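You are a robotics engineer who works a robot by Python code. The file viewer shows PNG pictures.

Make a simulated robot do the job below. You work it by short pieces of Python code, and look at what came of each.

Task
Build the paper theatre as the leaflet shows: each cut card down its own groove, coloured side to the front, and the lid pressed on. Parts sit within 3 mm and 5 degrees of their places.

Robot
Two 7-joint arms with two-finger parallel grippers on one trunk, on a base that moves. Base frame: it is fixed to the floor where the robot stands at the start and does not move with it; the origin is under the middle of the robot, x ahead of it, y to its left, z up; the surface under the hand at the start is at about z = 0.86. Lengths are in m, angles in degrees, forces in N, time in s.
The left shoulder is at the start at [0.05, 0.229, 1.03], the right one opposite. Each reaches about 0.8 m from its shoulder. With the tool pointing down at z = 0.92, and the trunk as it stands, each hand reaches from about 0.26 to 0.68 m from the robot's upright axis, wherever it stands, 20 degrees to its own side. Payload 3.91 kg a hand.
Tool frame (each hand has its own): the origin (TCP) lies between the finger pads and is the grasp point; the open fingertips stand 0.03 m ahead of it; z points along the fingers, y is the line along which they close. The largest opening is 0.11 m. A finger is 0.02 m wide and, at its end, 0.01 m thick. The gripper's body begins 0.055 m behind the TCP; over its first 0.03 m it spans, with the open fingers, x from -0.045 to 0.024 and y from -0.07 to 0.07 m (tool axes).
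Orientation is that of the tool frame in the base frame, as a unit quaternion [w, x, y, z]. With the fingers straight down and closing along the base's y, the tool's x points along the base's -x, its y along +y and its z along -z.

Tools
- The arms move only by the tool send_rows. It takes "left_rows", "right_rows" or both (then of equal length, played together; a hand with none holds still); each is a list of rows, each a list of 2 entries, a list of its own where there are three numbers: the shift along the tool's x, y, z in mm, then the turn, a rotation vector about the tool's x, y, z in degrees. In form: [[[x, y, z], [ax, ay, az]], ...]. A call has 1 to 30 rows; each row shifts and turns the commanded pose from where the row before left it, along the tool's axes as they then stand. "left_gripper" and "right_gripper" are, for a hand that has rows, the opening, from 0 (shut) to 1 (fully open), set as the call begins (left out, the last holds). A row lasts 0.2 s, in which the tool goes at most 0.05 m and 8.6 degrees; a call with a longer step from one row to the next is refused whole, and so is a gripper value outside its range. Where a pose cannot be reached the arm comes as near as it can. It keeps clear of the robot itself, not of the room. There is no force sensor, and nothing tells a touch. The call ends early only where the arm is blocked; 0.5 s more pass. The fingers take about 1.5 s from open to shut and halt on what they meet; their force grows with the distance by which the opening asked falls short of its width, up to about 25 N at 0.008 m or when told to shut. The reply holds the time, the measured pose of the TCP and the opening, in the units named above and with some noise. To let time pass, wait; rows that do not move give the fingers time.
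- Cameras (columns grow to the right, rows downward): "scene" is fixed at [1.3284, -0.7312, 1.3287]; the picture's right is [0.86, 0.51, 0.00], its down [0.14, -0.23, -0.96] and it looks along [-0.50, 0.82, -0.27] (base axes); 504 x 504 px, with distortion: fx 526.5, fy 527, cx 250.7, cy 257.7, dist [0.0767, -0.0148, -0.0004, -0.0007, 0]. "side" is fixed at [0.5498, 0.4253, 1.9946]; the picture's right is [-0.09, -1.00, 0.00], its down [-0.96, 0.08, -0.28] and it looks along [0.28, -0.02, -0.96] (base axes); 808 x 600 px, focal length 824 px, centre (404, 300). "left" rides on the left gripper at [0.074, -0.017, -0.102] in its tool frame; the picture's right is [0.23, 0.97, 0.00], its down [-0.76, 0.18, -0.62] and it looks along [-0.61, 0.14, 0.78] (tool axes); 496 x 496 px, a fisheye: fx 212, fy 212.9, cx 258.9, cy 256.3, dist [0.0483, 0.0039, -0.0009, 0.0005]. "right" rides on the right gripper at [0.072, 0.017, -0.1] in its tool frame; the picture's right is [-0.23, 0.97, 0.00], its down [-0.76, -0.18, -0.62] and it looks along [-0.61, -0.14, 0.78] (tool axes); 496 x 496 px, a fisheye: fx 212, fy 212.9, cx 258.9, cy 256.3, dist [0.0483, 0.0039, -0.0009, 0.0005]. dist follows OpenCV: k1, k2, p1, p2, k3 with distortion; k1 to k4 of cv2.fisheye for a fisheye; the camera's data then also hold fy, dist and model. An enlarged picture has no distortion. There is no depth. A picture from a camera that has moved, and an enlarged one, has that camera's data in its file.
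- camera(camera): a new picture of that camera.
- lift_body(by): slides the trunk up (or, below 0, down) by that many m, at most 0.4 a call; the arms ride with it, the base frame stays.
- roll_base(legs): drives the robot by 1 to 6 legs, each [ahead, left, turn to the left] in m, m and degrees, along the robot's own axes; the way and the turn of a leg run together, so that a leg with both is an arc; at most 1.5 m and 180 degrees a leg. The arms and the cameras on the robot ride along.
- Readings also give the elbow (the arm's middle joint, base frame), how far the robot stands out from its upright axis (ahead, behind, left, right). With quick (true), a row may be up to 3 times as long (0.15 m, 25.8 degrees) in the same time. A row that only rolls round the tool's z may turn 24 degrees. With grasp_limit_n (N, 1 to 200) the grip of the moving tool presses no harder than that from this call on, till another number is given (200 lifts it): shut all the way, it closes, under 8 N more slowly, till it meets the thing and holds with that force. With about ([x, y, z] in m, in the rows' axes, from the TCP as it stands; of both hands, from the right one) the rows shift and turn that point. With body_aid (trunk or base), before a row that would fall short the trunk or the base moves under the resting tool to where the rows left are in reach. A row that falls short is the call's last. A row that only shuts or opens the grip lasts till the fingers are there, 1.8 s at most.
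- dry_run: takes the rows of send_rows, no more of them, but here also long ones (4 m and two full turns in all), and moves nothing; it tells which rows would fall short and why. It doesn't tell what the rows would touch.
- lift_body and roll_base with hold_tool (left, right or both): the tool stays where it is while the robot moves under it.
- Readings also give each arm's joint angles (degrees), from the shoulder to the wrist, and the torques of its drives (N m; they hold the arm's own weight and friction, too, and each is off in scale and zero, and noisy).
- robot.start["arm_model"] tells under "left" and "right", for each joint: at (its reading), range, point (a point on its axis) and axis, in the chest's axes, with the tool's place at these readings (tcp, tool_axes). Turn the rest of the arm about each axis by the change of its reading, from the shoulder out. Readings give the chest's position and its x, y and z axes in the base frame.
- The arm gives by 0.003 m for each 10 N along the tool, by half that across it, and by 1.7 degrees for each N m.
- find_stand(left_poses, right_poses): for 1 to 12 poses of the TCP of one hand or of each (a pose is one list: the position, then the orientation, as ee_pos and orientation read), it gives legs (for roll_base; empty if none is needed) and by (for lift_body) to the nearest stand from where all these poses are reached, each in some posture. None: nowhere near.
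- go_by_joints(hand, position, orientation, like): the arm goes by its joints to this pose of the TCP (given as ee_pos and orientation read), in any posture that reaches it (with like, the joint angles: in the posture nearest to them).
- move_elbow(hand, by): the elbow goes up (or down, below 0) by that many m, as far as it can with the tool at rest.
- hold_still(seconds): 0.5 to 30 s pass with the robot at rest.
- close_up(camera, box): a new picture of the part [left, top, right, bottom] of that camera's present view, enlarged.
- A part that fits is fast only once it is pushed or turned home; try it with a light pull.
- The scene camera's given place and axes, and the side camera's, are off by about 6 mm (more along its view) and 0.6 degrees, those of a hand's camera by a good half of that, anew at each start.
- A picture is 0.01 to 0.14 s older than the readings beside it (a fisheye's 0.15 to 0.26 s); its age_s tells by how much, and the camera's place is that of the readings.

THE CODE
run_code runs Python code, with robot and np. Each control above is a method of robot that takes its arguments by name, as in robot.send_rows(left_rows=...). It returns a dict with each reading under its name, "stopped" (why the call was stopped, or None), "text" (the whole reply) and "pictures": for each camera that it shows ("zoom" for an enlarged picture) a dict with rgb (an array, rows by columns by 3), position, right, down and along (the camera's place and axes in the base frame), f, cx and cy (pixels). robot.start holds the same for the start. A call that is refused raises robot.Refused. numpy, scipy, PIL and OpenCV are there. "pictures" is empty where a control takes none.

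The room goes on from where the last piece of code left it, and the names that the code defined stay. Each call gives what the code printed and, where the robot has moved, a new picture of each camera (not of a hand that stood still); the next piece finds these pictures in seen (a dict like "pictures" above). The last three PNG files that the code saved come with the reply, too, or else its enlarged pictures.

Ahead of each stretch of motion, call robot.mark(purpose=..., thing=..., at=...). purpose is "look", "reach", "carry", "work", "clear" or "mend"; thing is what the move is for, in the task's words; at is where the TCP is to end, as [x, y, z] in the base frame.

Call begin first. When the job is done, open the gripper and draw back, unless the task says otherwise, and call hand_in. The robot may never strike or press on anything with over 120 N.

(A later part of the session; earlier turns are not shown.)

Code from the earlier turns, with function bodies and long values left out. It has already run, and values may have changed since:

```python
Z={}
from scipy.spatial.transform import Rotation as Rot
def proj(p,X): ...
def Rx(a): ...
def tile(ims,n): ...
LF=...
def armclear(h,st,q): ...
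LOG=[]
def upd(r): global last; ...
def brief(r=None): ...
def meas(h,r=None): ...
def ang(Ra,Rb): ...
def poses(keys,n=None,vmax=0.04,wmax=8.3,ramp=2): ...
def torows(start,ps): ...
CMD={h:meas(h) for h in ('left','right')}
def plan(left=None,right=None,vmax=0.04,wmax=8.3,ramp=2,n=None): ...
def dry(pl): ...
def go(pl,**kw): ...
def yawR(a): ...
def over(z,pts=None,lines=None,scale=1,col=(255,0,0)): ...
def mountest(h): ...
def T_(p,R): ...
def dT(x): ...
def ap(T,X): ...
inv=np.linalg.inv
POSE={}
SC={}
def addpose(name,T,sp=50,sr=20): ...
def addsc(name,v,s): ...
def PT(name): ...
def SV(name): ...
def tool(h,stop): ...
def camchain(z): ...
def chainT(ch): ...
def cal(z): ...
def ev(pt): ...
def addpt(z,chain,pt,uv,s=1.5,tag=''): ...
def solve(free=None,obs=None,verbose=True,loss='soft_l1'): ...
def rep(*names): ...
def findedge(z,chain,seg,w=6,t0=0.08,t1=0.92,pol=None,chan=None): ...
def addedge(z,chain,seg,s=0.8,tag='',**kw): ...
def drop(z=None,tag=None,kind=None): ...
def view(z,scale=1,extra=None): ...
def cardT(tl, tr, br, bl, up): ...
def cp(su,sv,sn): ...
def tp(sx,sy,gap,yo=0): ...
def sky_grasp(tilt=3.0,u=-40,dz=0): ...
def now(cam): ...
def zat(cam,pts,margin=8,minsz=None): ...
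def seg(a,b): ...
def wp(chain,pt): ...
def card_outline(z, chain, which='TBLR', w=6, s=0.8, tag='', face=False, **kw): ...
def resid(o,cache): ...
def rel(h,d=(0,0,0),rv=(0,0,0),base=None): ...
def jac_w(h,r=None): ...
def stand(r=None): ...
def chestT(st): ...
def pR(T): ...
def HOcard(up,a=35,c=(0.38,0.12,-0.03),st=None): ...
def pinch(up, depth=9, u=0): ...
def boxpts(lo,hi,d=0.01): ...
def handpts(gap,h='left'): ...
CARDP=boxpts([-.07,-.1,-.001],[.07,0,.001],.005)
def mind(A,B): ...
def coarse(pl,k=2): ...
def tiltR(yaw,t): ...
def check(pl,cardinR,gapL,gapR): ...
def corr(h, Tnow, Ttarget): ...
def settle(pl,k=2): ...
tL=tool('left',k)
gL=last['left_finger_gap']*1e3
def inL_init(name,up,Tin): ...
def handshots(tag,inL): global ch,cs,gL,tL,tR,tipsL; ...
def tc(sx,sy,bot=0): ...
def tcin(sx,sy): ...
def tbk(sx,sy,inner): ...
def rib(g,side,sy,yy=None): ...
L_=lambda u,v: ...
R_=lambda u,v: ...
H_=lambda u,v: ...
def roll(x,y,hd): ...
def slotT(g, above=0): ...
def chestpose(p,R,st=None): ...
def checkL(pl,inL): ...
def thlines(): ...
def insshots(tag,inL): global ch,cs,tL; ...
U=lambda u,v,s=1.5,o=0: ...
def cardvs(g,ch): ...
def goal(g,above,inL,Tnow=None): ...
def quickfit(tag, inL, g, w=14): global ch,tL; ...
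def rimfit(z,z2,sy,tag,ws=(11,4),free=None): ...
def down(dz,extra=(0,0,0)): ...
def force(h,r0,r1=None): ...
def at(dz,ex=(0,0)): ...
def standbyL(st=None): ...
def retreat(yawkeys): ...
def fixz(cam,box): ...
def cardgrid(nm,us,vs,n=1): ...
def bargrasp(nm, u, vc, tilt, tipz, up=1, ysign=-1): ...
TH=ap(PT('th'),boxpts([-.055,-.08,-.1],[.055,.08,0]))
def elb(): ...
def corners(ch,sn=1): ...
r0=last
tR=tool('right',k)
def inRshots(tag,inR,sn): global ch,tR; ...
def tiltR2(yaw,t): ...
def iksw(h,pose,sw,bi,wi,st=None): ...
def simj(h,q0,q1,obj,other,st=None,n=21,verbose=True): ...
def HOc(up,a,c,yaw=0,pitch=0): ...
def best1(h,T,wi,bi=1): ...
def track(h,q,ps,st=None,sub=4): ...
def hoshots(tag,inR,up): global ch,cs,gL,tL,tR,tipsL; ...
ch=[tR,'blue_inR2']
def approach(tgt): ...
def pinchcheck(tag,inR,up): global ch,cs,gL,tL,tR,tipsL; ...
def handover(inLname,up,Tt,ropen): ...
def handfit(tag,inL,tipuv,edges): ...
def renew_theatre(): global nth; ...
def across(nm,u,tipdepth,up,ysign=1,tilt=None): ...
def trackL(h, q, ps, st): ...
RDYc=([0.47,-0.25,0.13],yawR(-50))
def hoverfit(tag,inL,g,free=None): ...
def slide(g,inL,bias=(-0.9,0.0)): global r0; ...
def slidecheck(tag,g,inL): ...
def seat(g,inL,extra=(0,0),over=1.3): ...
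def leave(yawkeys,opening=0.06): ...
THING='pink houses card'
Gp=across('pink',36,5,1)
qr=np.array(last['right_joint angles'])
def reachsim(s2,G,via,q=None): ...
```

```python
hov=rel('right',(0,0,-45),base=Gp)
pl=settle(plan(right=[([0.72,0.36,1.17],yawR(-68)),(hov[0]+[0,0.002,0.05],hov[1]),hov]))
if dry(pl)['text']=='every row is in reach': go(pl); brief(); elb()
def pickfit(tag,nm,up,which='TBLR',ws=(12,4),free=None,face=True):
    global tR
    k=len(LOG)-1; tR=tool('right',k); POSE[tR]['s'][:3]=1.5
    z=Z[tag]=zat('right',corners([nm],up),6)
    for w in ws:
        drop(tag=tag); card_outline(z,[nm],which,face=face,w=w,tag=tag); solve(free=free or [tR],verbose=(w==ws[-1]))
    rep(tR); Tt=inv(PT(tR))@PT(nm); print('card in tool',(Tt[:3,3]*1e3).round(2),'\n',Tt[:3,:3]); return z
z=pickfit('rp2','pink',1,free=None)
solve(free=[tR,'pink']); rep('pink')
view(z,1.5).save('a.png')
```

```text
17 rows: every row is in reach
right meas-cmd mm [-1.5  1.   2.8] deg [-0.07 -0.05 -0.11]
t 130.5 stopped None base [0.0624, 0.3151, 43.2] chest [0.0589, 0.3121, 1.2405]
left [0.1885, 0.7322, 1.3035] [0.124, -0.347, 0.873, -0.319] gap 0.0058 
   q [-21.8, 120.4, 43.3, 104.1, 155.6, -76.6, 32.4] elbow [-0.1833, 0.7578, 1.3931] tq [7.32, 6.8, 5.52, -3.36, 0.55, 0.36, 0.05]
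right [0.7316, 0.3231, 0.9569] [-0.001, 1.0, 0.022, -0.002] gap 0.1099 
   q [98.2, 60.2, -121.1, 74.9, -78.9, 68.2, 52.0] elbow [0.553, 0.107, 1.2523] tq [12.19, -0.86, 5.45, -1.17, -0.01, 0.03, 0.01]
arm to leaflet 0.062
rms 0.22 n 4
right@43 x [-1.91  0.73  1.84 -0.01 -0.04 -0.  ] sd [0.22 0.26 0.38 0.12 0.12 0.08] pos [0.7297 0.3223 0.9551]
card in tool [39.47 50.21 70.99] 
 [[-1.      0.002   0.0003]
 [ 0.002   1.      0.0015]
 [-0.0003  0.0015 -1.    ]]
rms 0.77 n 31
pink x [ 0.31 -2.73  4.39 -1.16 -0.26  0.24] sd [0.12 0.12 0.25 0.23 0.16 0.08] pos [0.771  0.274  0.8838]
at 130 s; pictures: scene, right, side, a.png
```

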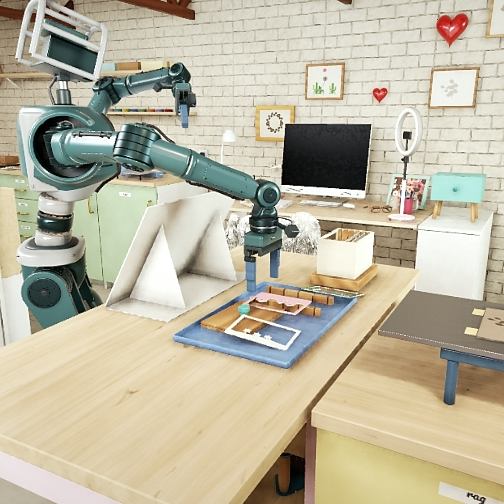

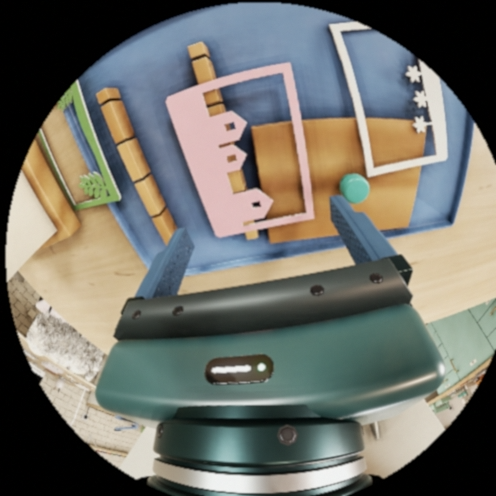

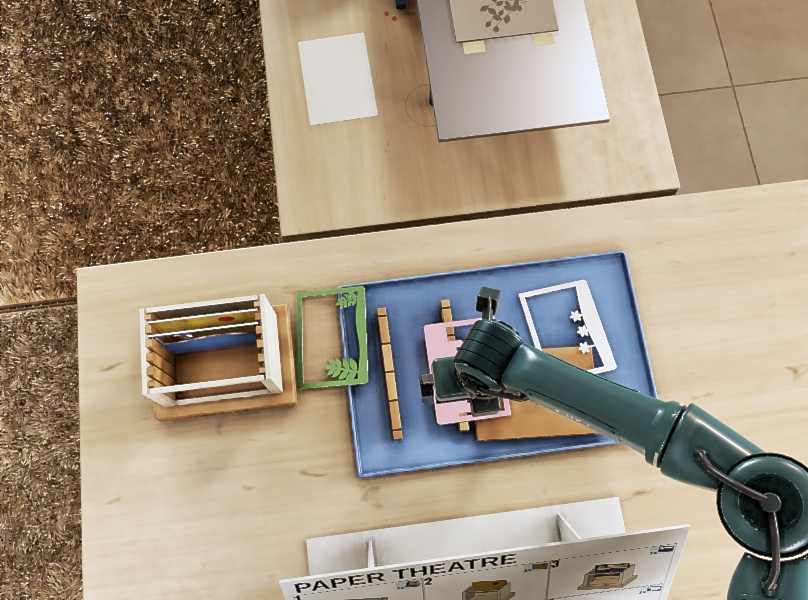

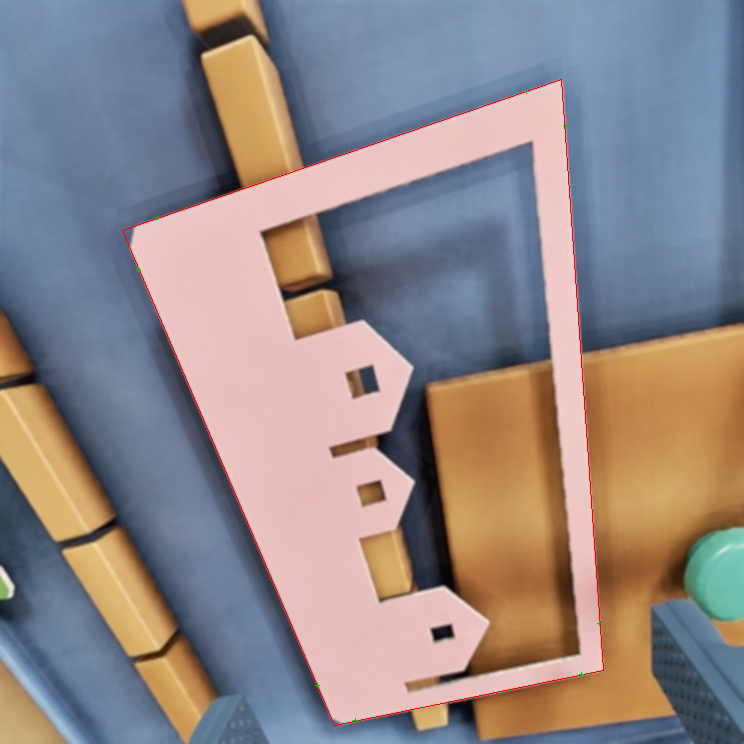

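```python
Z['rf2']=zat('right',corners(['flower'],-1),6)
Z['rl2']=zat('right',[[0.67,0.147,0.875],[0.67,0.32,0.875],[0.792,0.315,0.875],[0.79,0.143,0.875]],6)
Z['rk2']=zat('right',[[0.731,0.233,0.89]],minsz=70)
pl={'right':[rel('right',(0,0,z)) for z in (7,19,32,41,45,46,46)]}
go(pl); elb()
go({'right':[CMD['right']]},right_gripper=0.0,grasp_limit_n=7); brief()
z=pickfit('rp3','pink',1,ws=(8,4)); view(z,1.3).save('a.png')
```

```text
right meas-cmd mm [-1.6  0.4  0.4] deg [-0.07 -0.05 -0.11]
arm to leaflet 0.041
right meas-cmd mm [-1.6  0.5  0.3] deg [-0.07 -0.05 -0.11]
t 133.1 stopped None base [0.0624, 0.3151, 43.2] chest [0.0589, 0.3121, 1.2405]
left [0.1885, 0.7322, 1.3035] [0.124, -0.347, 0.873, -0.319] gap 0.0058 
   q [-21.8, 120.4, 43.3, 104.1, 155.6, -76.6, 32.4] elbow [-0.1833, 0.7578, 1.3931] tq [7.47, 7.14, 5.45, -3.14, 0.56, 0.36, 0.07]
right [0.7313, 0.3228, 0.9084] [-0.001, 1.0, 0.022, -0.002] gap 0.0996 
   q [91.3, 57.4, -120.9, 70.5, -78.1, 62.5, 50.6] elbow [0.5579, 0.1214, 1.2327] tq [11.97, -0.13, 5.12, -1.43, -0.01, -0.02, 0.03]
rms 0.36 n 4
right@45 x [ 0.15  0.38  0.65 -0.02 -0.03 -0.09] sd [0.16 0.23 0.33 0.12 0.12 0.09] pos [0.7315 0.3224 0.9078]
card in tool [37.44 50.23 23.7 ] 
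 [[-1.      0.0005 -0.0001]
 [ 0.0005  1.      0.0019]
 [ 0.0001  0.0019 -1.    ]]
at 133 s; pictures: scene, right, side, a.png
```

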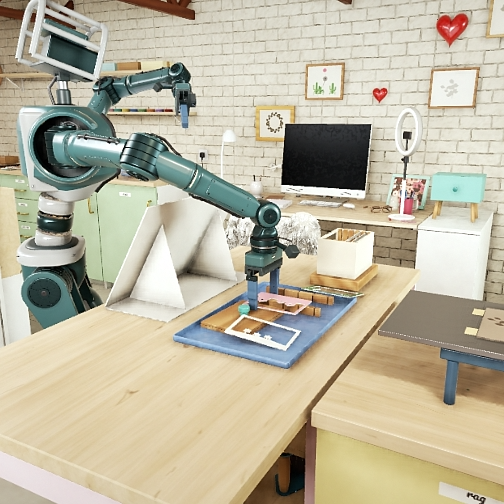

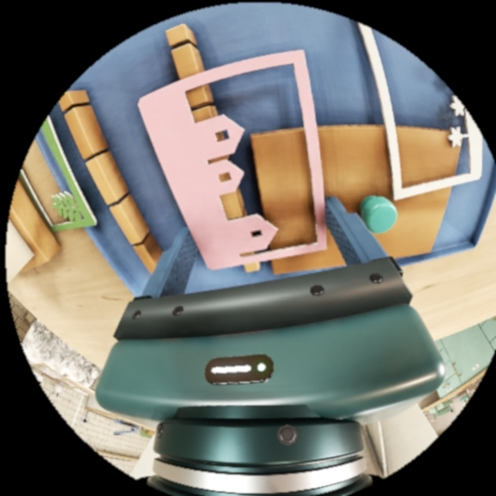

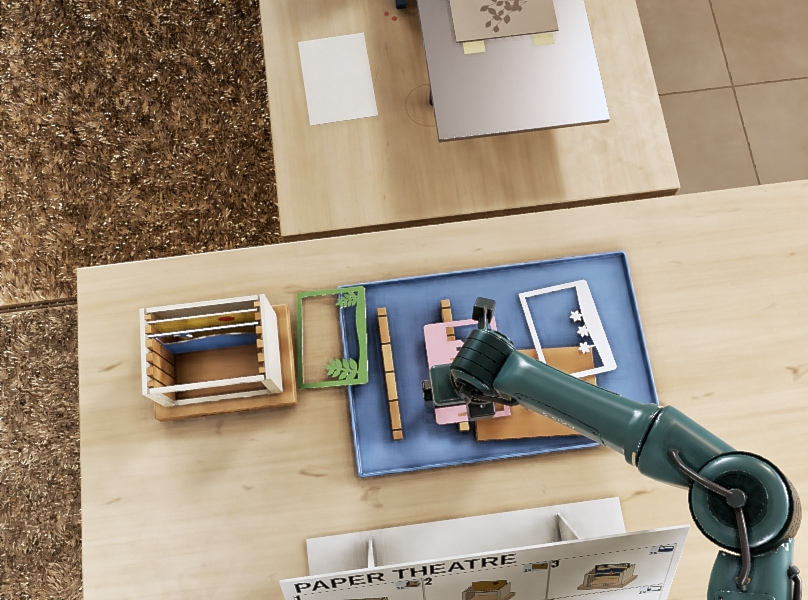

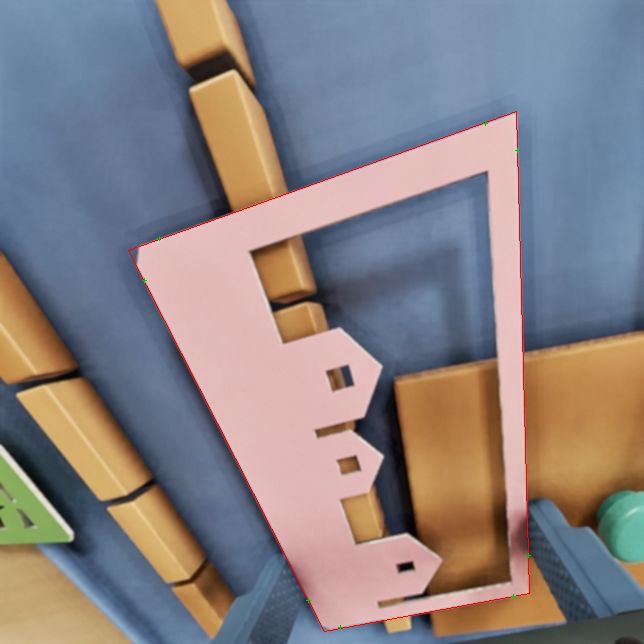

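```python
addpose('pink_inR',inv(PT(tR))@PT('pink'),0.5,0.4)
st=stand(); Tc=T_(*meas('left'))@inv(pinch(1,-45)); TA=Tc@inv(PT('pink_inR')); yA=np.degrees(np.arctan2(TA[1,1],TA[0,1])); print(pR(TA)[0],yA)
p,R=CMD['right']
keys=[(p+[0,0,0.05],R),([0.725,0.35,1.08],yawR(-55)),([0.67,0.48,1.23],yawR(5)),([0.50,0.64,1.28],tiltR(75,18)),pR(TA)]
pl=plan(right=keys,wmax=8.5); n=len(pl['right']); print(n)
Qs,err=trackL('right',last['right_joint angles'],pl['right'],st); print(Qs[-1].round(),err,[round(float(armclear('right',st,q)),3) for q in Qs[::3]])
pl['left']=[CMD['left']]*n; check(pl,PT('pink_inR'),0.028,0.1); dry(coarse(pl))
print('card-theatre',min(mind(ap(T_(*x)@PT('pink_inR'),CARDP),TH) for x in pl['right']))
```

```text
[0.2831 0.6857 1.2226] 132.87696255924575
31
[  96.   19.  -78.   97.  -72.   53. -103.] 1.1000956525572958e-06 [0.046, 0.086, 0.111, 0.109, 0.107, 0.096, 0.089, 0.107, 0.136, 0.125, 0.091]
hand-hand 0.035 card-left 0.038 leaflet 0.104
16 rows: every row is in reach
card-theatre 0.13845099999460123
at 133 s; pictures: scene, side
```

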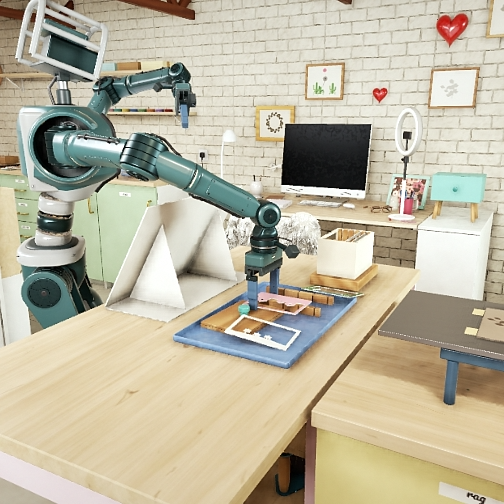

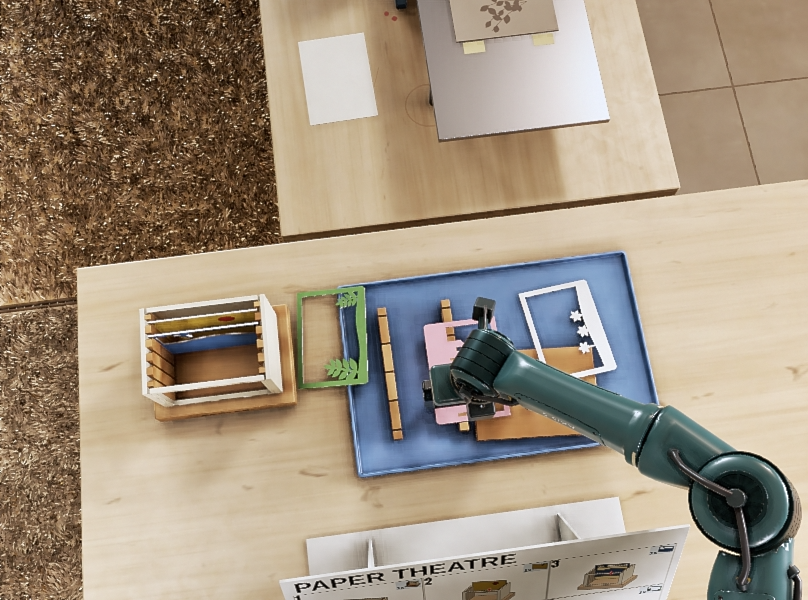

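```python
robot.mark(purpose='carry',thing=THING,at=TA[:3,3].round(3).tolist())
go(plan(right=[(p+[0,0,0.045],R),([0.722,0.36,1.10],yawR(-48))],vmax=0.035)); print(last['right_finger_gap']); elb()
if last['right_finger_gap']>0.097:
    pl=settle(plan(right=keys[2:],wmax=8.5)); pl['left']=[CMD['left']]*len(pl['right']); check(pl,PT('pink_inR'),0.028,0.1)
    if dry(pl)['text']=='every row is in reach':
        go(pl,left_gripper=0.2); brief(); elb(); hoshots('o3','pink_inR',1)
```

```text
right meas-cmd mm [ 0.3  1.  -0.2] deg [ 0.25 -0.02 -0.06]
0.0996
arm to leaflet 0.11
hand-hand 0.035 card-left 0.038 leaflet 0.104
27 rows: every row is in reach
right meas-cmd mm [-1.6  0.1  0.8] deg [ 0.02  0.04 -0.09]
left meas-cmd mm [-0.3  0.   0.1] deg [0. 0. 0.]
t 140.8 stopped None base [0.0624, 0.3151, 43.2] chest [0.0597, 0.3139, 1.2386]
left [0.1886, 0.7322, 1.3036] [0.124, -0.347, 0.873, -0.319] gap 0.0217 
   q [-21.7, 120.5, 43.4, 103.9, 155.7, -76.8, 32.5] elbow [-0.1843, 0.7551, 1.3924] tq [7.48, 6.97, 5.49, -3.2, 0.56, 0.38, 0.04]
right [0.2815, 0.6858, 1.2234] [-0.158, -0.332, 0.843, 0.393] gap 0.0996 
   q [96.7, 18.8, -78.5, 97.3, -72.1, 53.3, -102.2] elbow [0.5252, 0.3253, 1.2744] tq [12.9, 0.72, 6.9, -1.38, 0.26, -0.7, 0.05]
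arm to leaflet 0.092
card in left tool [ 1.0619  0.4709 73.5995] 
 [[-1.     -0.0012  0.0011]
 [-0.0011 -0.0007 -1.    ]
 [ 0.0012 -1.      0.0007]]
at 141 s; pictures: scene, right, left, side, a.png
```

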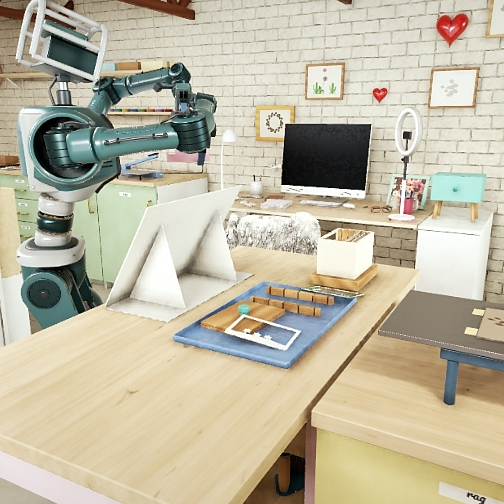

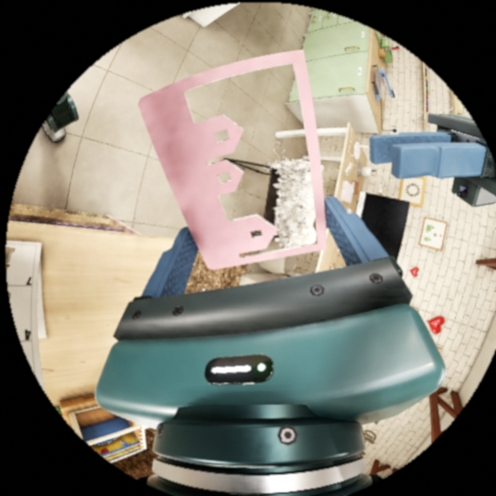

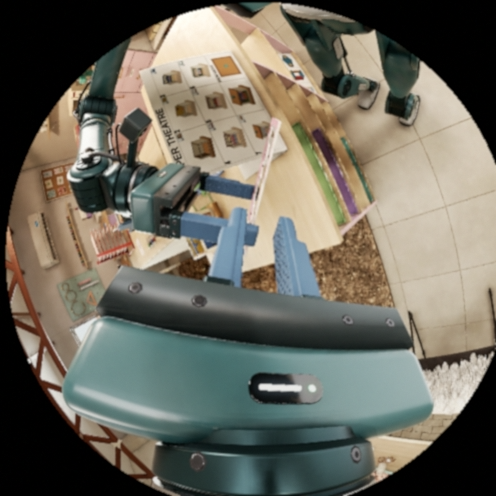

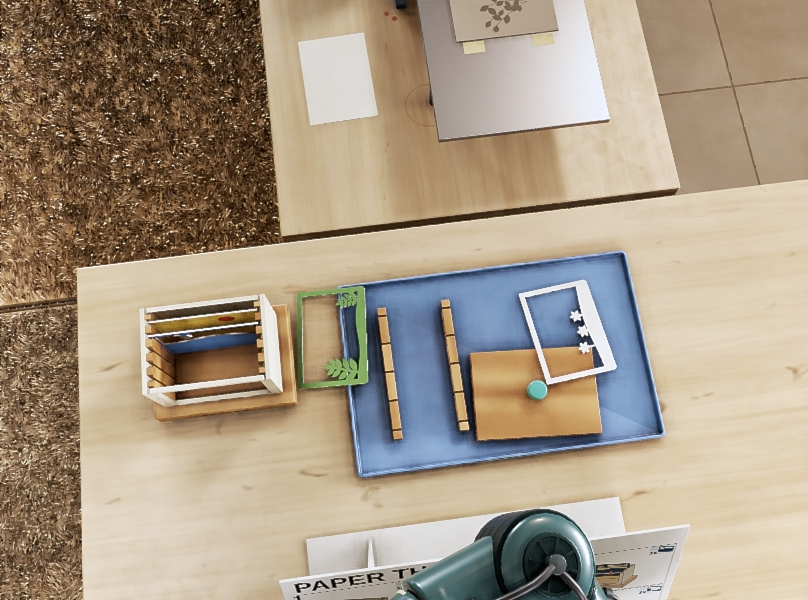

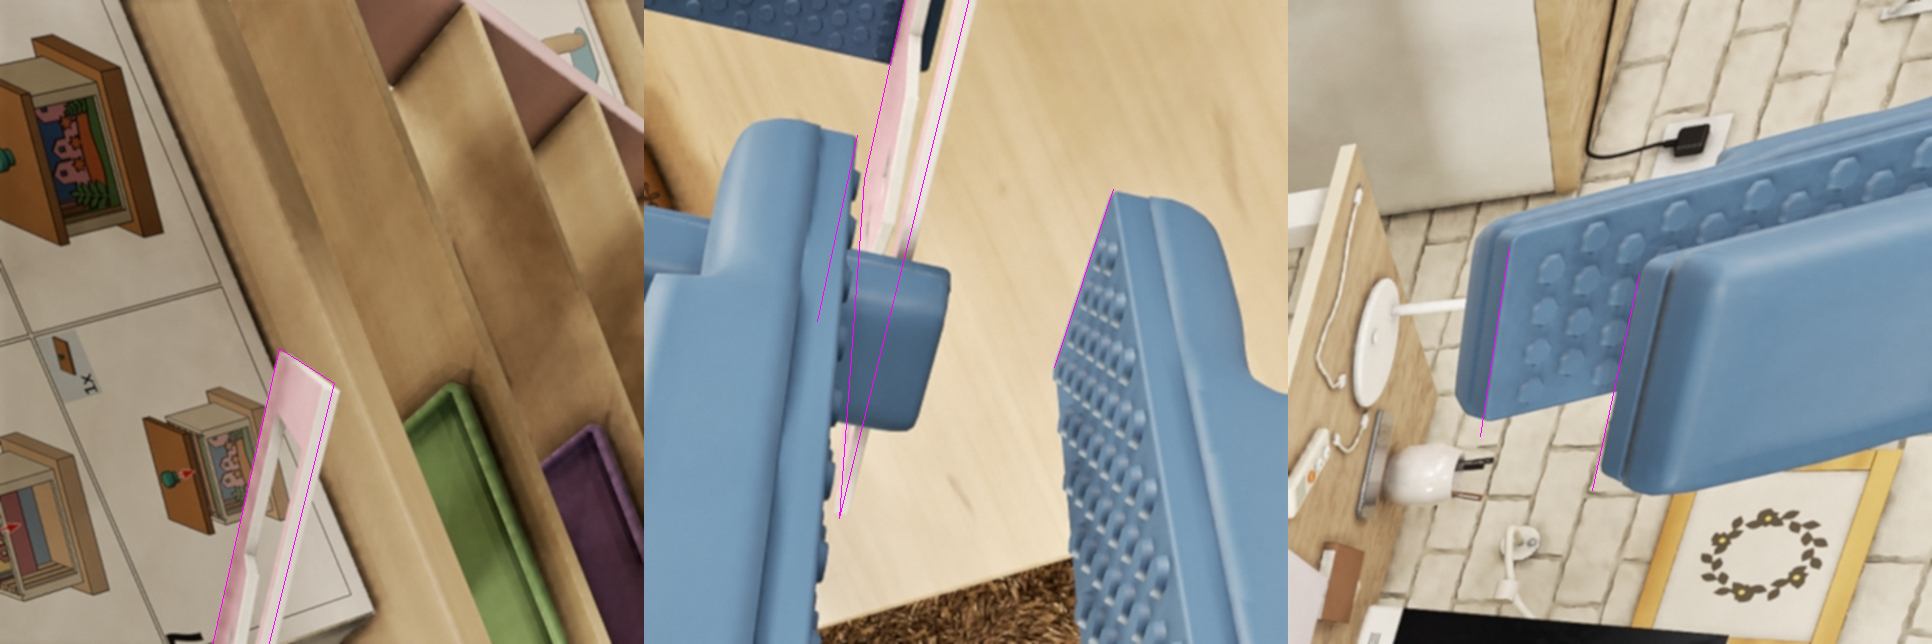

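```python
import inspect
cs=corners(ch,1)
tipsL=[wp([tL],tp(sx,sy,gL)) for sy in(1,-1) for sx in(1,-1)]
ex=[cs+cs[:1],tipsL[:2],tipsL[2:]]
tile([view(Z['o3la'],1.3,extra=ex),view(Z['o3lb'],1.3,extra=ex),view(Z['o3ra'],1.3,extra=ex)],3).save('a.png')
print(Z['o3la']['rgb'].shape)
```

```text
(496, 496, 3)
at 141 s; pictures: a.png
```

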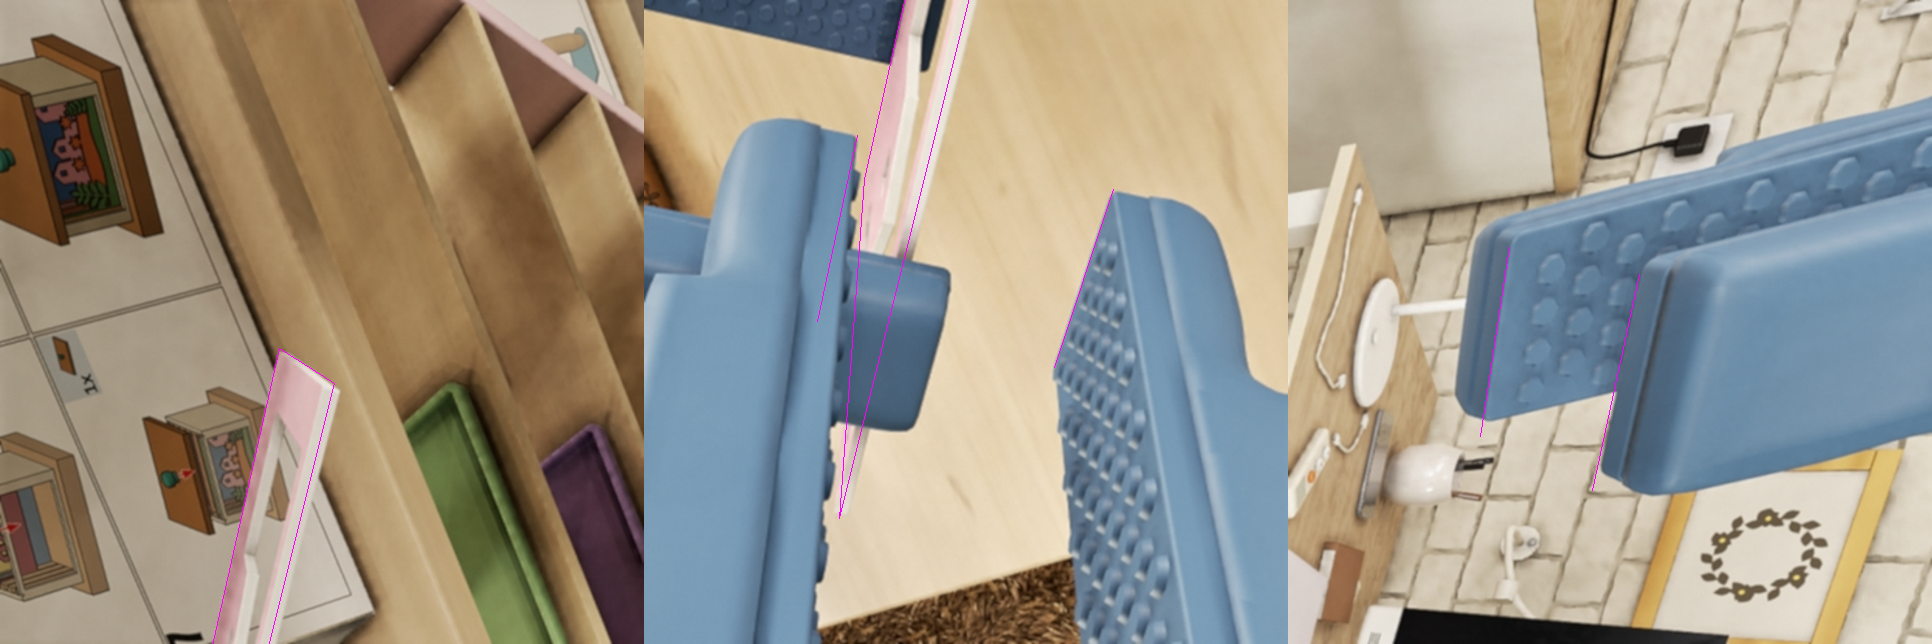

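```python
Tt=inv(PT(tL))@chainT(ch); s=1 if Tt[0,0]>0 else -1; ny=1 if Tt[1,2]>0 else -1; print(s,ny)
drop(tag='o3')
za=Z['o3la']; zr=Z['o3ra']
for sx,sy,uv in ((1,1,(1514,236)),(-1,1,(1486,419)),(1,-1,(1643,264)),(-1,-1,(1601,470))):
    addpt(zr,[tL],tp(sx,sy,gL),U(*uv,1.3,1288),3,'o3 tip')
solve(free=[tL,tR],verbose=False)
for w in (8,4):
    drop(tag='o3e')
    addedge(za,ch,seg(cp(s,0,-ny),cp(-s,0,-ny)),w=w,t0=0.02,t1=0.25,tag='o3e T'); addedge(za,ch,seg(cp(s,1,ny),cp(-s,1,ny)),w=w,t0=0.04,t1=0.4,tag='o3e B')
    solve(free=[tL,tR],verbose=(w==4))
Tt=inv(PT(tL))@chainT(ch); print(Tt[:3,3]*1e3,'\n',Tt[:3,:3]); rep(tL,tR)
cs=corners(ch,1); tipsL=[wp([tL],tp(sx,sy,gL)) for sy in(1,-1) for sx in(1,-1)]
ex=[cs+cs[:1],tipsL[:2],tipsL[2:]]
tile([view(Z['o3la'],1.3,extra=ex),view(Z['o3lb'],1.3,extra=ex),view(Z['o3ra'],1.3,extra=ex)],3).save('a.png')
```

```text
-1 -1
rms 0.77 n 6
[ 0.2453 -1.1297 74.7916] 
 [[-1.     -0.0017  0.0002]
 [-0.0002 -0.0001 -1.    ]
 [ 0.0017 -1.      0.0001]]
left@47 x [ 0.41  0.78 -0.6  -0.02 -0.01  0.03] sd [0.97 1.04 0.99 0.1  0.12 0.11] pos [0.1876 0.7326 1.3036]
right@47 x [-0.42 -0.6  -0.78  0.01  0.03  0.01] sd [0.97 0.99 1.04 0.1  0.11 0.12] pos [0.2825 0.6854 1.2234]
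at 141 s; pictures: a.png
```

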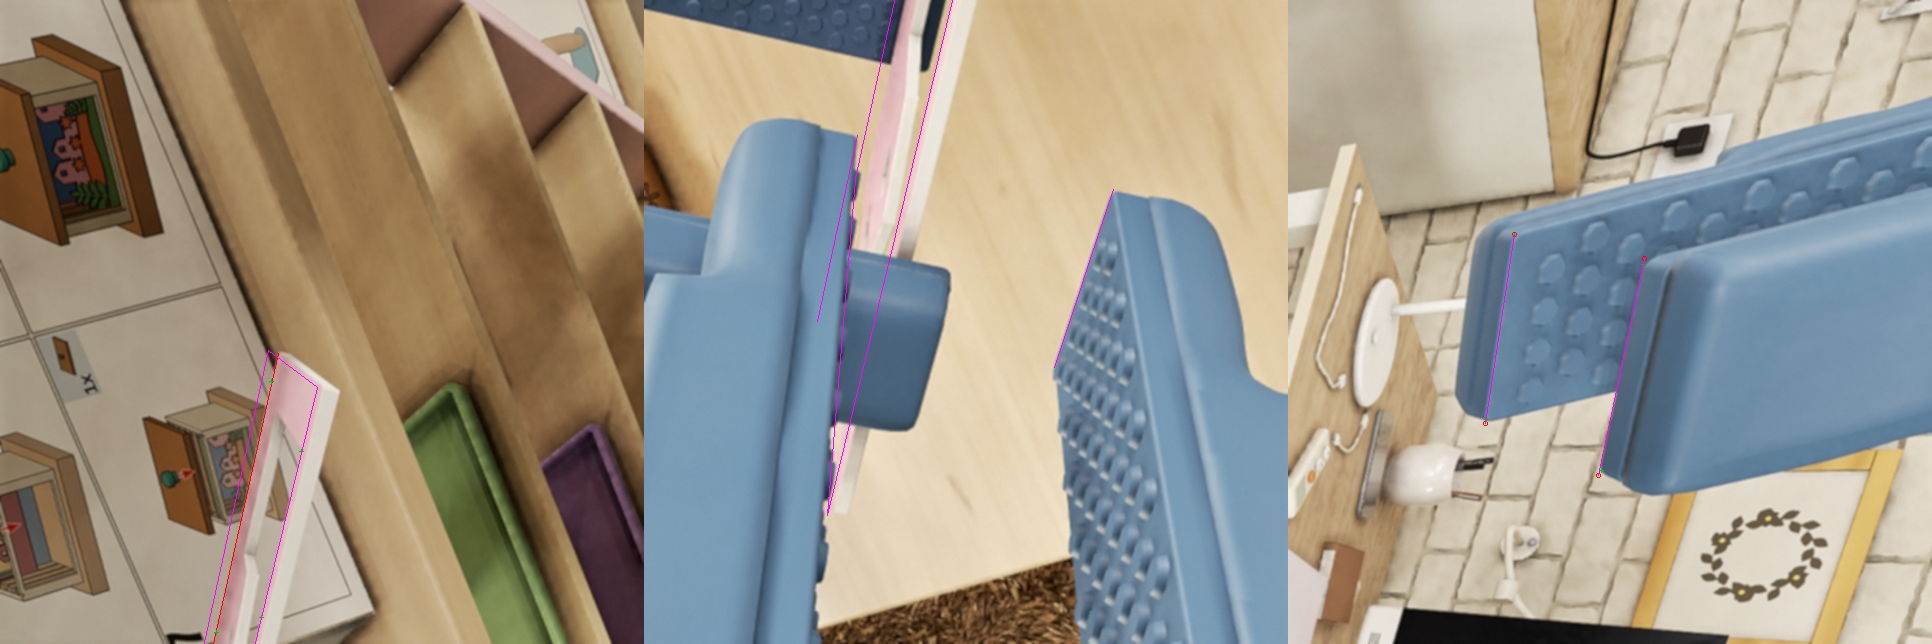

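```python
drop(tag='o3e'); solve(free=[tL,tR],verbose=False)
addpt(za,ch,cp(s,0,ny),U(340,390,1.3),2,'o3 corner'); solve(free=[tL,tR],verbose=False)
for w in (8,4):
    drop(tag='o3e')
    addedge(za,ch,seg(cp(s,0,ny),cp(-s,0,ny)),w=w,t0=0.02,t1=0.25,tag='o3e T'); addedge(za,ch,seg(cp(s,1,-ny),cp(-s,1,-ny)),w=w,t0=0.04,t1=0.4,tag='o3e B')
    solve(free=[tL,tR],verbose=(w==4))
Tt=inv(PT(tL))@chainT(ch); print(Tt[:3,3]*1e3,'\n',Tt[:3,:3]); rep(tL,tR)
cs=corners(ch,1); tipsL=[wp([tL],tp(sx,sy,gL)) for sy in(1,-1) for sx in(1,-1)]
ex=[cs+cs[:1],tipsL[:2],tipsL[2:]]
tile([view(Z['o3la'],1.3,extra=ex),view(Z['o3lb'],1.3,extra=ex),view(Z['o3ra'],1.3,extra=ex)],3).save('a.png')
```

```text
rms 0.9 n 7
[ 0.3921 -0.3332 74.6057] 
 [[-1.     -0.0028  0.0013]
 [-0.0013 -0.0075 -1.    ]
 [ 0.0028 -1.      0.0075]]
left@47 x [ 0.34  0.43 -0.56  0.19 -0.04 -0.01] sd [0.95 0.97 0.98 0.16 0.12 0.11] pos [0.1879 0.7325 1.3038]
right@47 x [-0.34 -0.56 -0.44 -0.21 -0.    0.05] sd [0.95 0.98 0.97 0.16 0.11 0.12] pos [0.2822 0.6855 1.2232]
at 141 s; pictures: a.png
```

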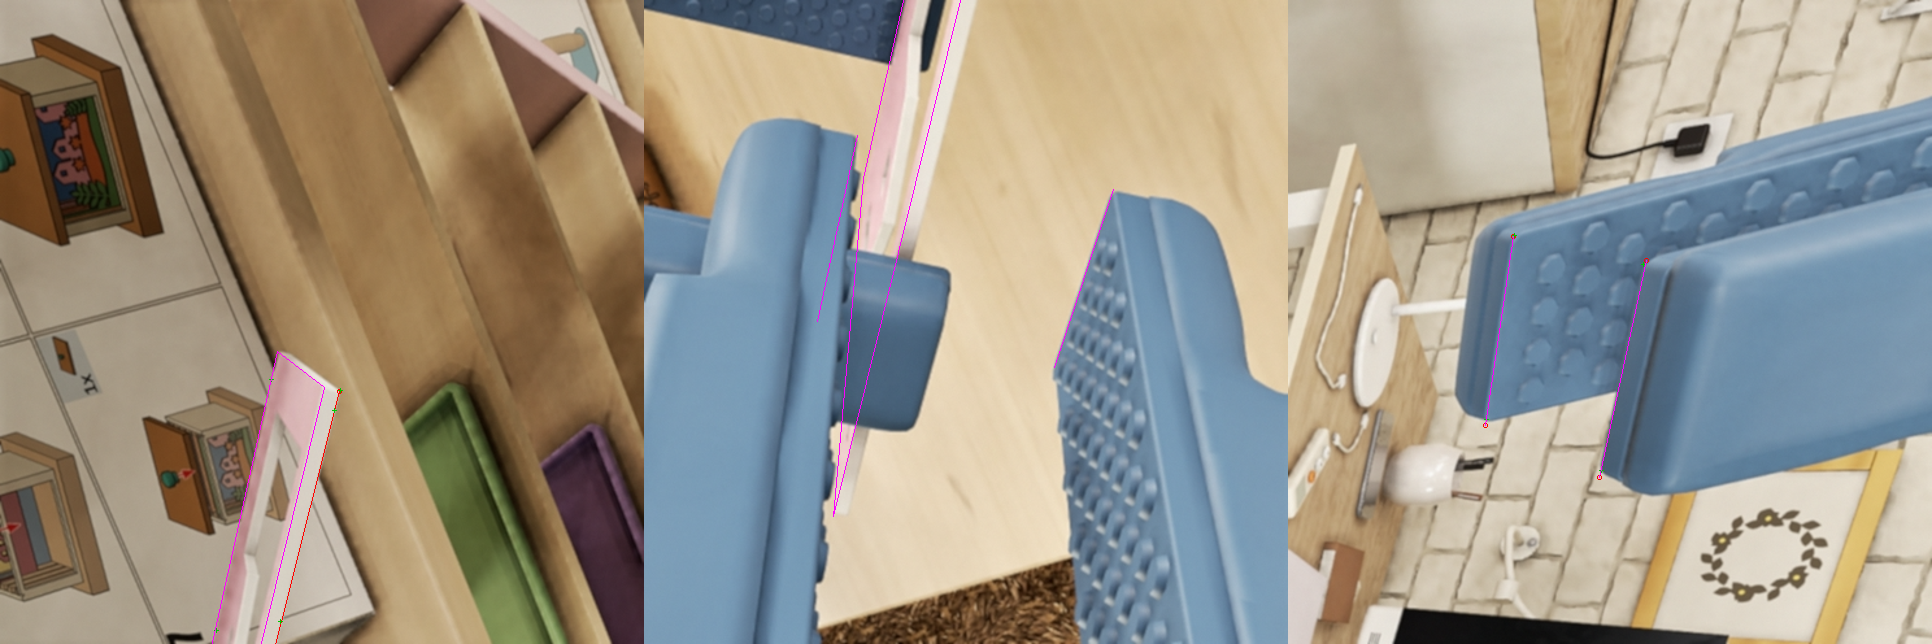

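```python
tgt=corr('left',PT(tL),chainT(ch)@pinch(1,8.5))
print((inv(T_(*CMD['left']))@T_(*tgt))[:3,3]*1e3, Rot.from_matrix(CMD['left'][1].T@tgt[1]).as_rotvec(degrees=True))
robot.mark(purpose='reach',thing=THING,at=tgt[0].round(3).tolist())
go(approach(tgt),left_gripper=0.12); brief()
Tt=pinchcheck('p3','pink_inR',1)
```

```text
[ 0.3322 -0.4953 53.1064] [-0.4318  0.1598  0.0734]
left meas-cmd mm [-1.7 -0.3  1.5] deg [ 0.19 -0.1   0.  ]
t 142.5 stopped None base [0.0624, 0.3151, 43.2] chest [0.0596, 0.3135, 1.2386]
left [0.2105, 0.7064, 1.2647] [0.123, -0.346, 0.875, -0.315] gap 0.0129 
   q [-26.5, 121.8, 44.5, 110.8, 153.0, -67.4, 34.4] elbow [-0.1686, 0.765, 1.3904] tq [8.22, 5.63, 5.52, -3.54, 0.59, 0.33, 0.05]
right [0.282, 0.6857, 1.2235] [-0.157, -0.332, 0.843, 0.393] gap 0.0996 
   q [96.6, 18.8, -78.6, 97.3, -72.1, 53.3, -102.1] elbow [0.5243, 0.3254, 1.2791] tq [12.64, 0.91, 6.86, -1.01, 0.2, -0.8, 0.02]
rms 0.52 n 3
card in left tool [ 0.0724  0.2355 23.069 ] 
 [[-1.     -0.0031 -0.0026]
 [ 0.0026  0.0052 -1.    ]
 [ 0.0031 -1.     -0.0052]]
at 143 s; pictures: scene, left, side, a.png
```

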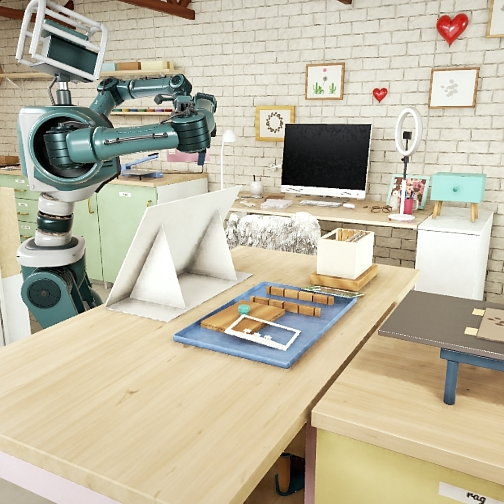

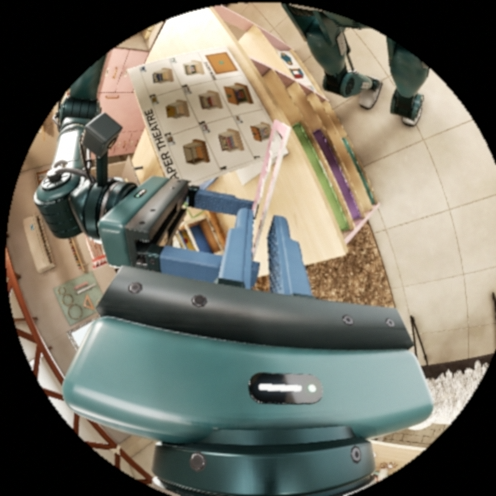

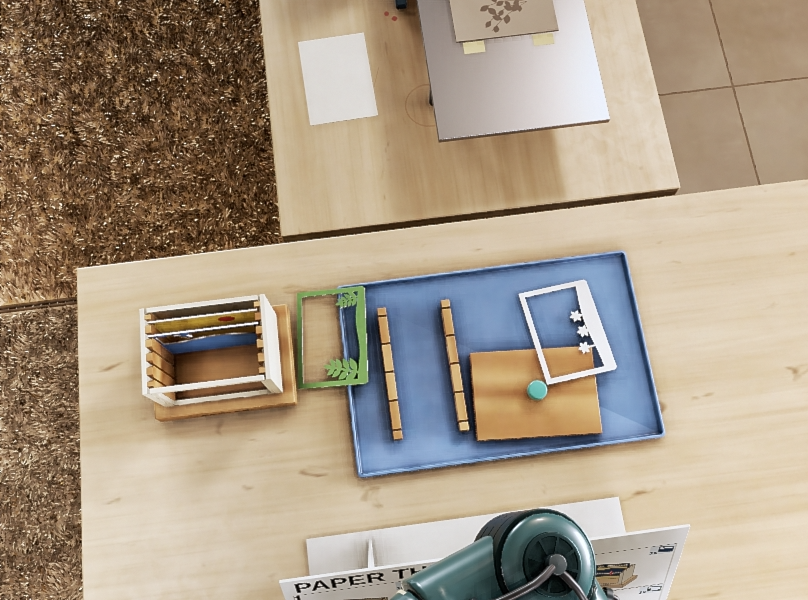

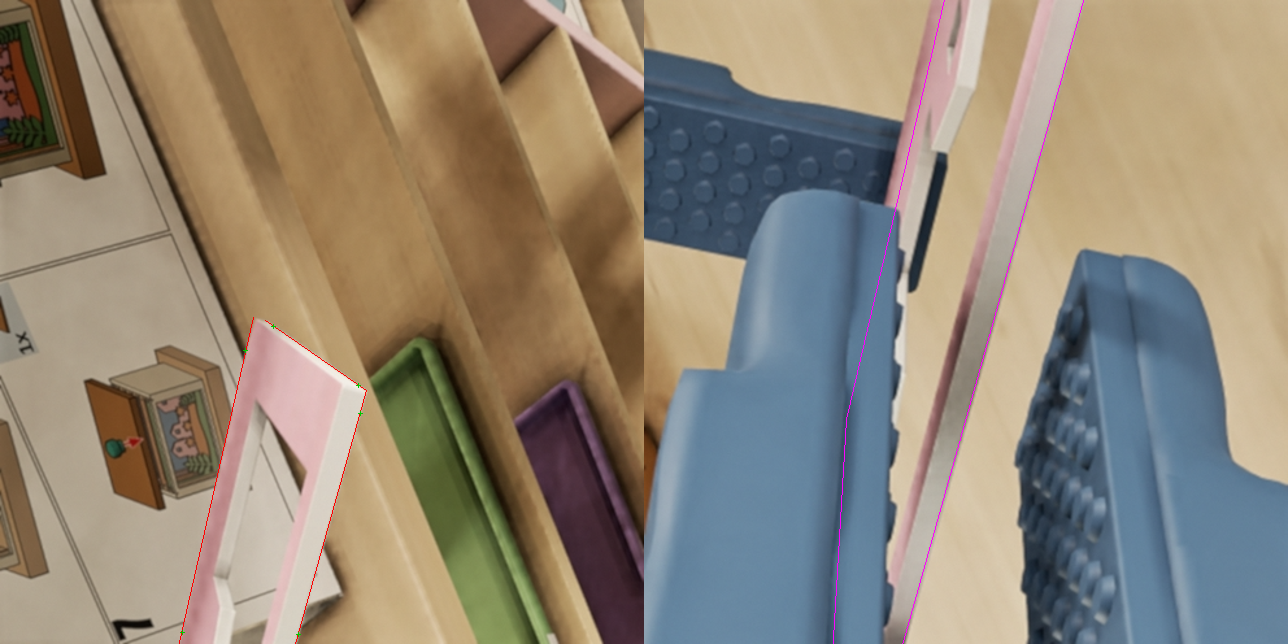

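```python
for n in POSE:
    if n.endswith('_inL'): print(n,(PT(n)[:3,3]*1e3).round(2))
for n in SC: print(n,np.round(SV(n),2),end='; ')
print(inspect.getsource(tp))
```

```text
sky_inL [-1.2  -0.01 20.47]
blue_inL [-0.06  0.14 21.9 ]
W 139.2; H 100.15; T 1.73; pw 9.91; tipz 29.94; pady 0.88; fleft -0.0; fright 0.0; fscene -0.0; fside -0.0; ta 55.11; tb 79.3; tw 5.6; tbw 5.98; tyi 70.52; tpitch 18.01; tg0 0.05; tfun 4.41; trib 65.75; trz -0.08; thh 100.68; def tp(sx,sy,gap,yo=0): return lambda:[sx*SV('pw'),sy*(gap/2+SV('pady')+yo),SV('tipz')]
at 143 s; pictures: none, as the robot has not moved
```

```python
handover('pink_inL',1,Tt,1.0)
handshots('h3','pink_inL')
```

```text
left meas-cmd mm [-1.8 -0.3  1.6] deg [ 0.21 -0.16  0.14]
left gap 0.0009
right meas-cmd mm [-0.4  0.9  0.2] deg [ 0.13  0.02 -0.25]
t 145.5 stopped None base [0.0624, 0.3151, 43.2] chest [0.0596, 0.3135, 1.2386]
left [0.2105, 0.7063, 1.2649] [0.123, -0.347, 0.875, -0.315] gap 0.0008 
   q [-26.4, 121.8, 44.5, 110.8, 153.0, -67.4, 34.4] elbow [-0.1685, 0.7636, 1.3893] tq [8.06, 6.06, 5.64, -3.25, 0.55, 0.37, 0.06]
right [0.3143, 0.6532, 1.2613] [-0.157, -0.331, 0.843, 0.394] gap 0.1096 
   q [98.4, 25.3, -74.0, 99.3, -67.0, 59.0, -104.6] elbow [0.5391, 0.2898, 1.2886] tq [12.75, -0.2, 6.45, -1.53, 0.19, -0.75, 0.06]
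at 146 s; pictures: scene, right, left, side, a.png
```

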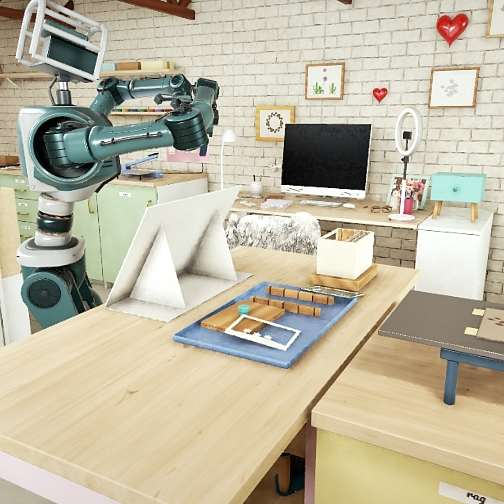

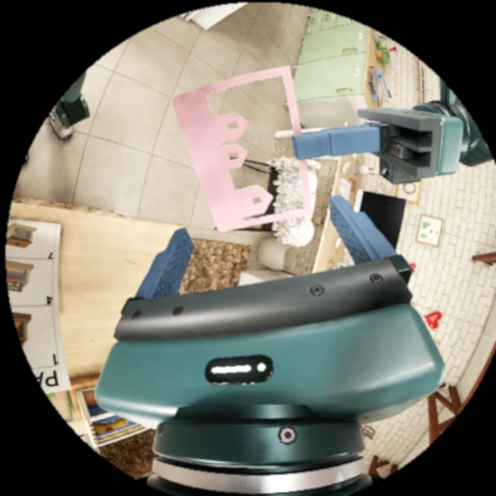

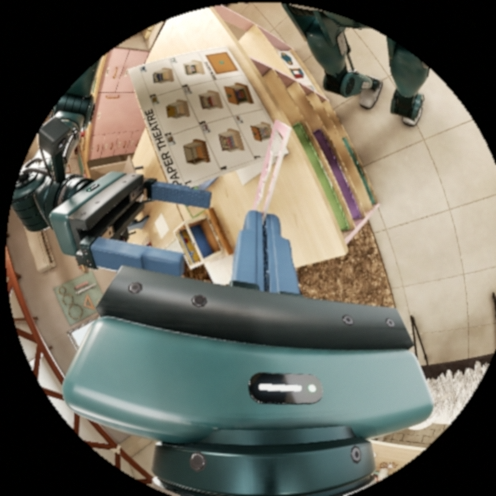

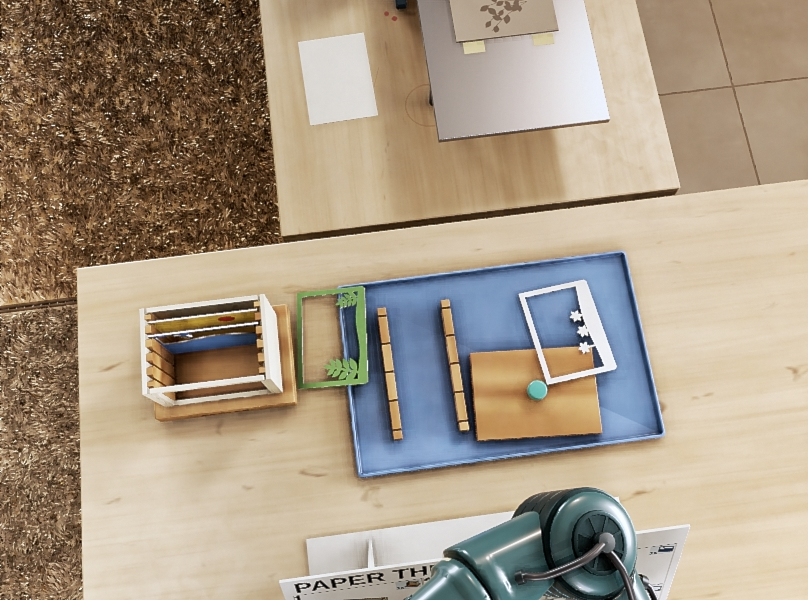

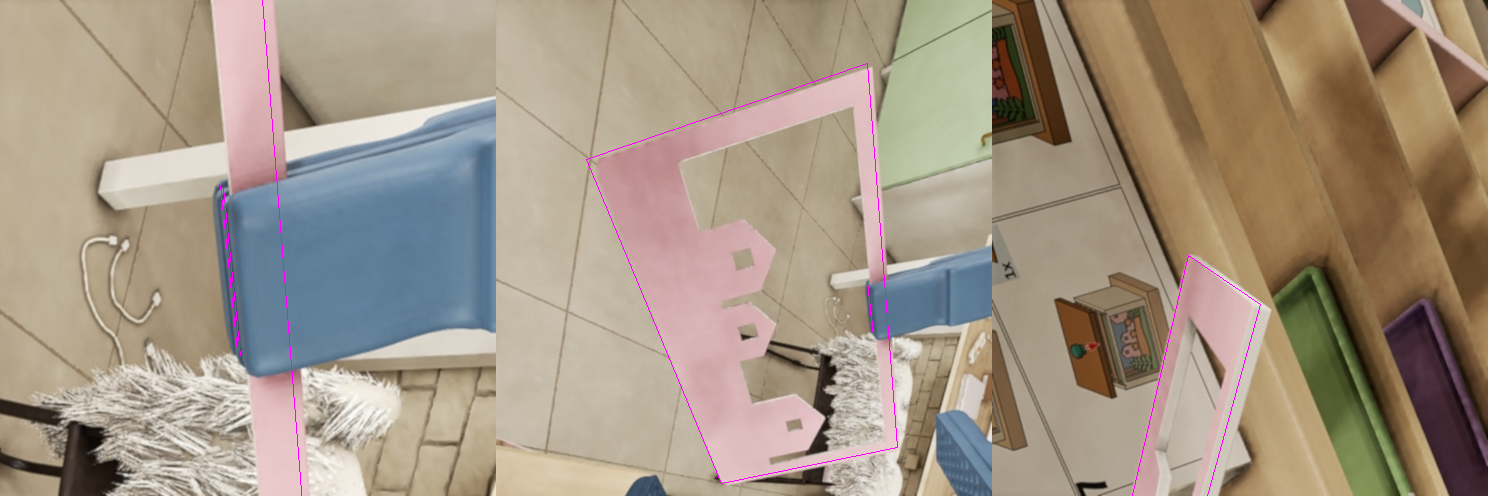

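```python
z=Z['h3ra']; print(proj(cal(z),np.array([wp([tL],tp(sx,-1,gL)) for sx in (1,-1)])))
I=view(z,3).crop((450,420,1050,1250)); I.save('a.png')
```

```text
[[224.0303 189.0436]
 [241.0607 356.2879]]
at 146 s; pictures: a.png
```

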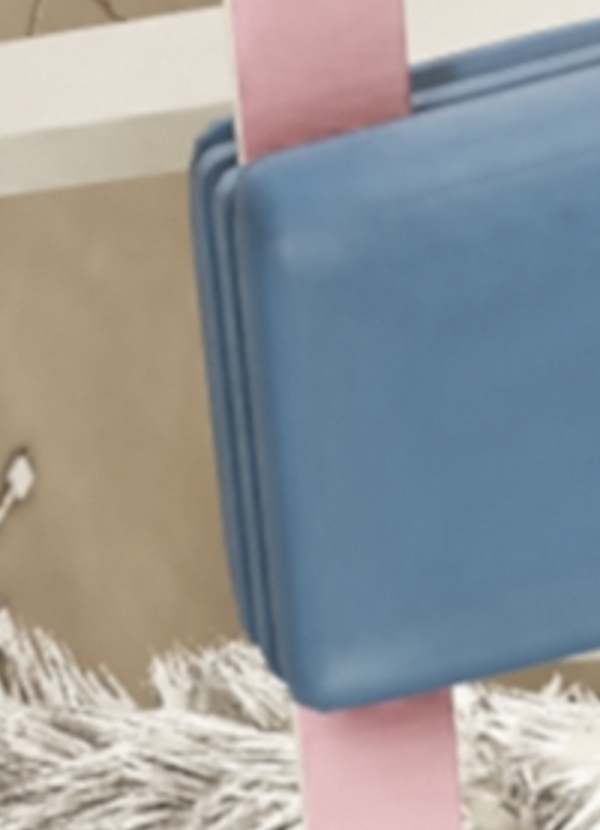

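```python
handfit('h3','pink_inL',{1:(221,197.3),-1:(240.7,365)},edges=[((1,0),(-1,0),0.03,0.38),((1,0),(-1,0),0.62,0.75),((1,1),(-1,1),0.05,0.95),((1,0),(1,1),0.1,0.9),((-1,0),(-1,1),0.1,0.9)])
```

```text
rms 0.26 n 10
pink_inL x [ 0.02  1.27  0.03  0.08 -0.08 -0.27] sd [0.08 0.31 0.15 0.07 0.14 0.09] pos [ 0.0001 -0.      0.0218]
[[-1.     -0.0048  0.0014]
 [-0.0014 -0.0015 -1.    ]
 [ 0.0048 -1.      0.0015]]
at 146 s; pictures: a.png
```

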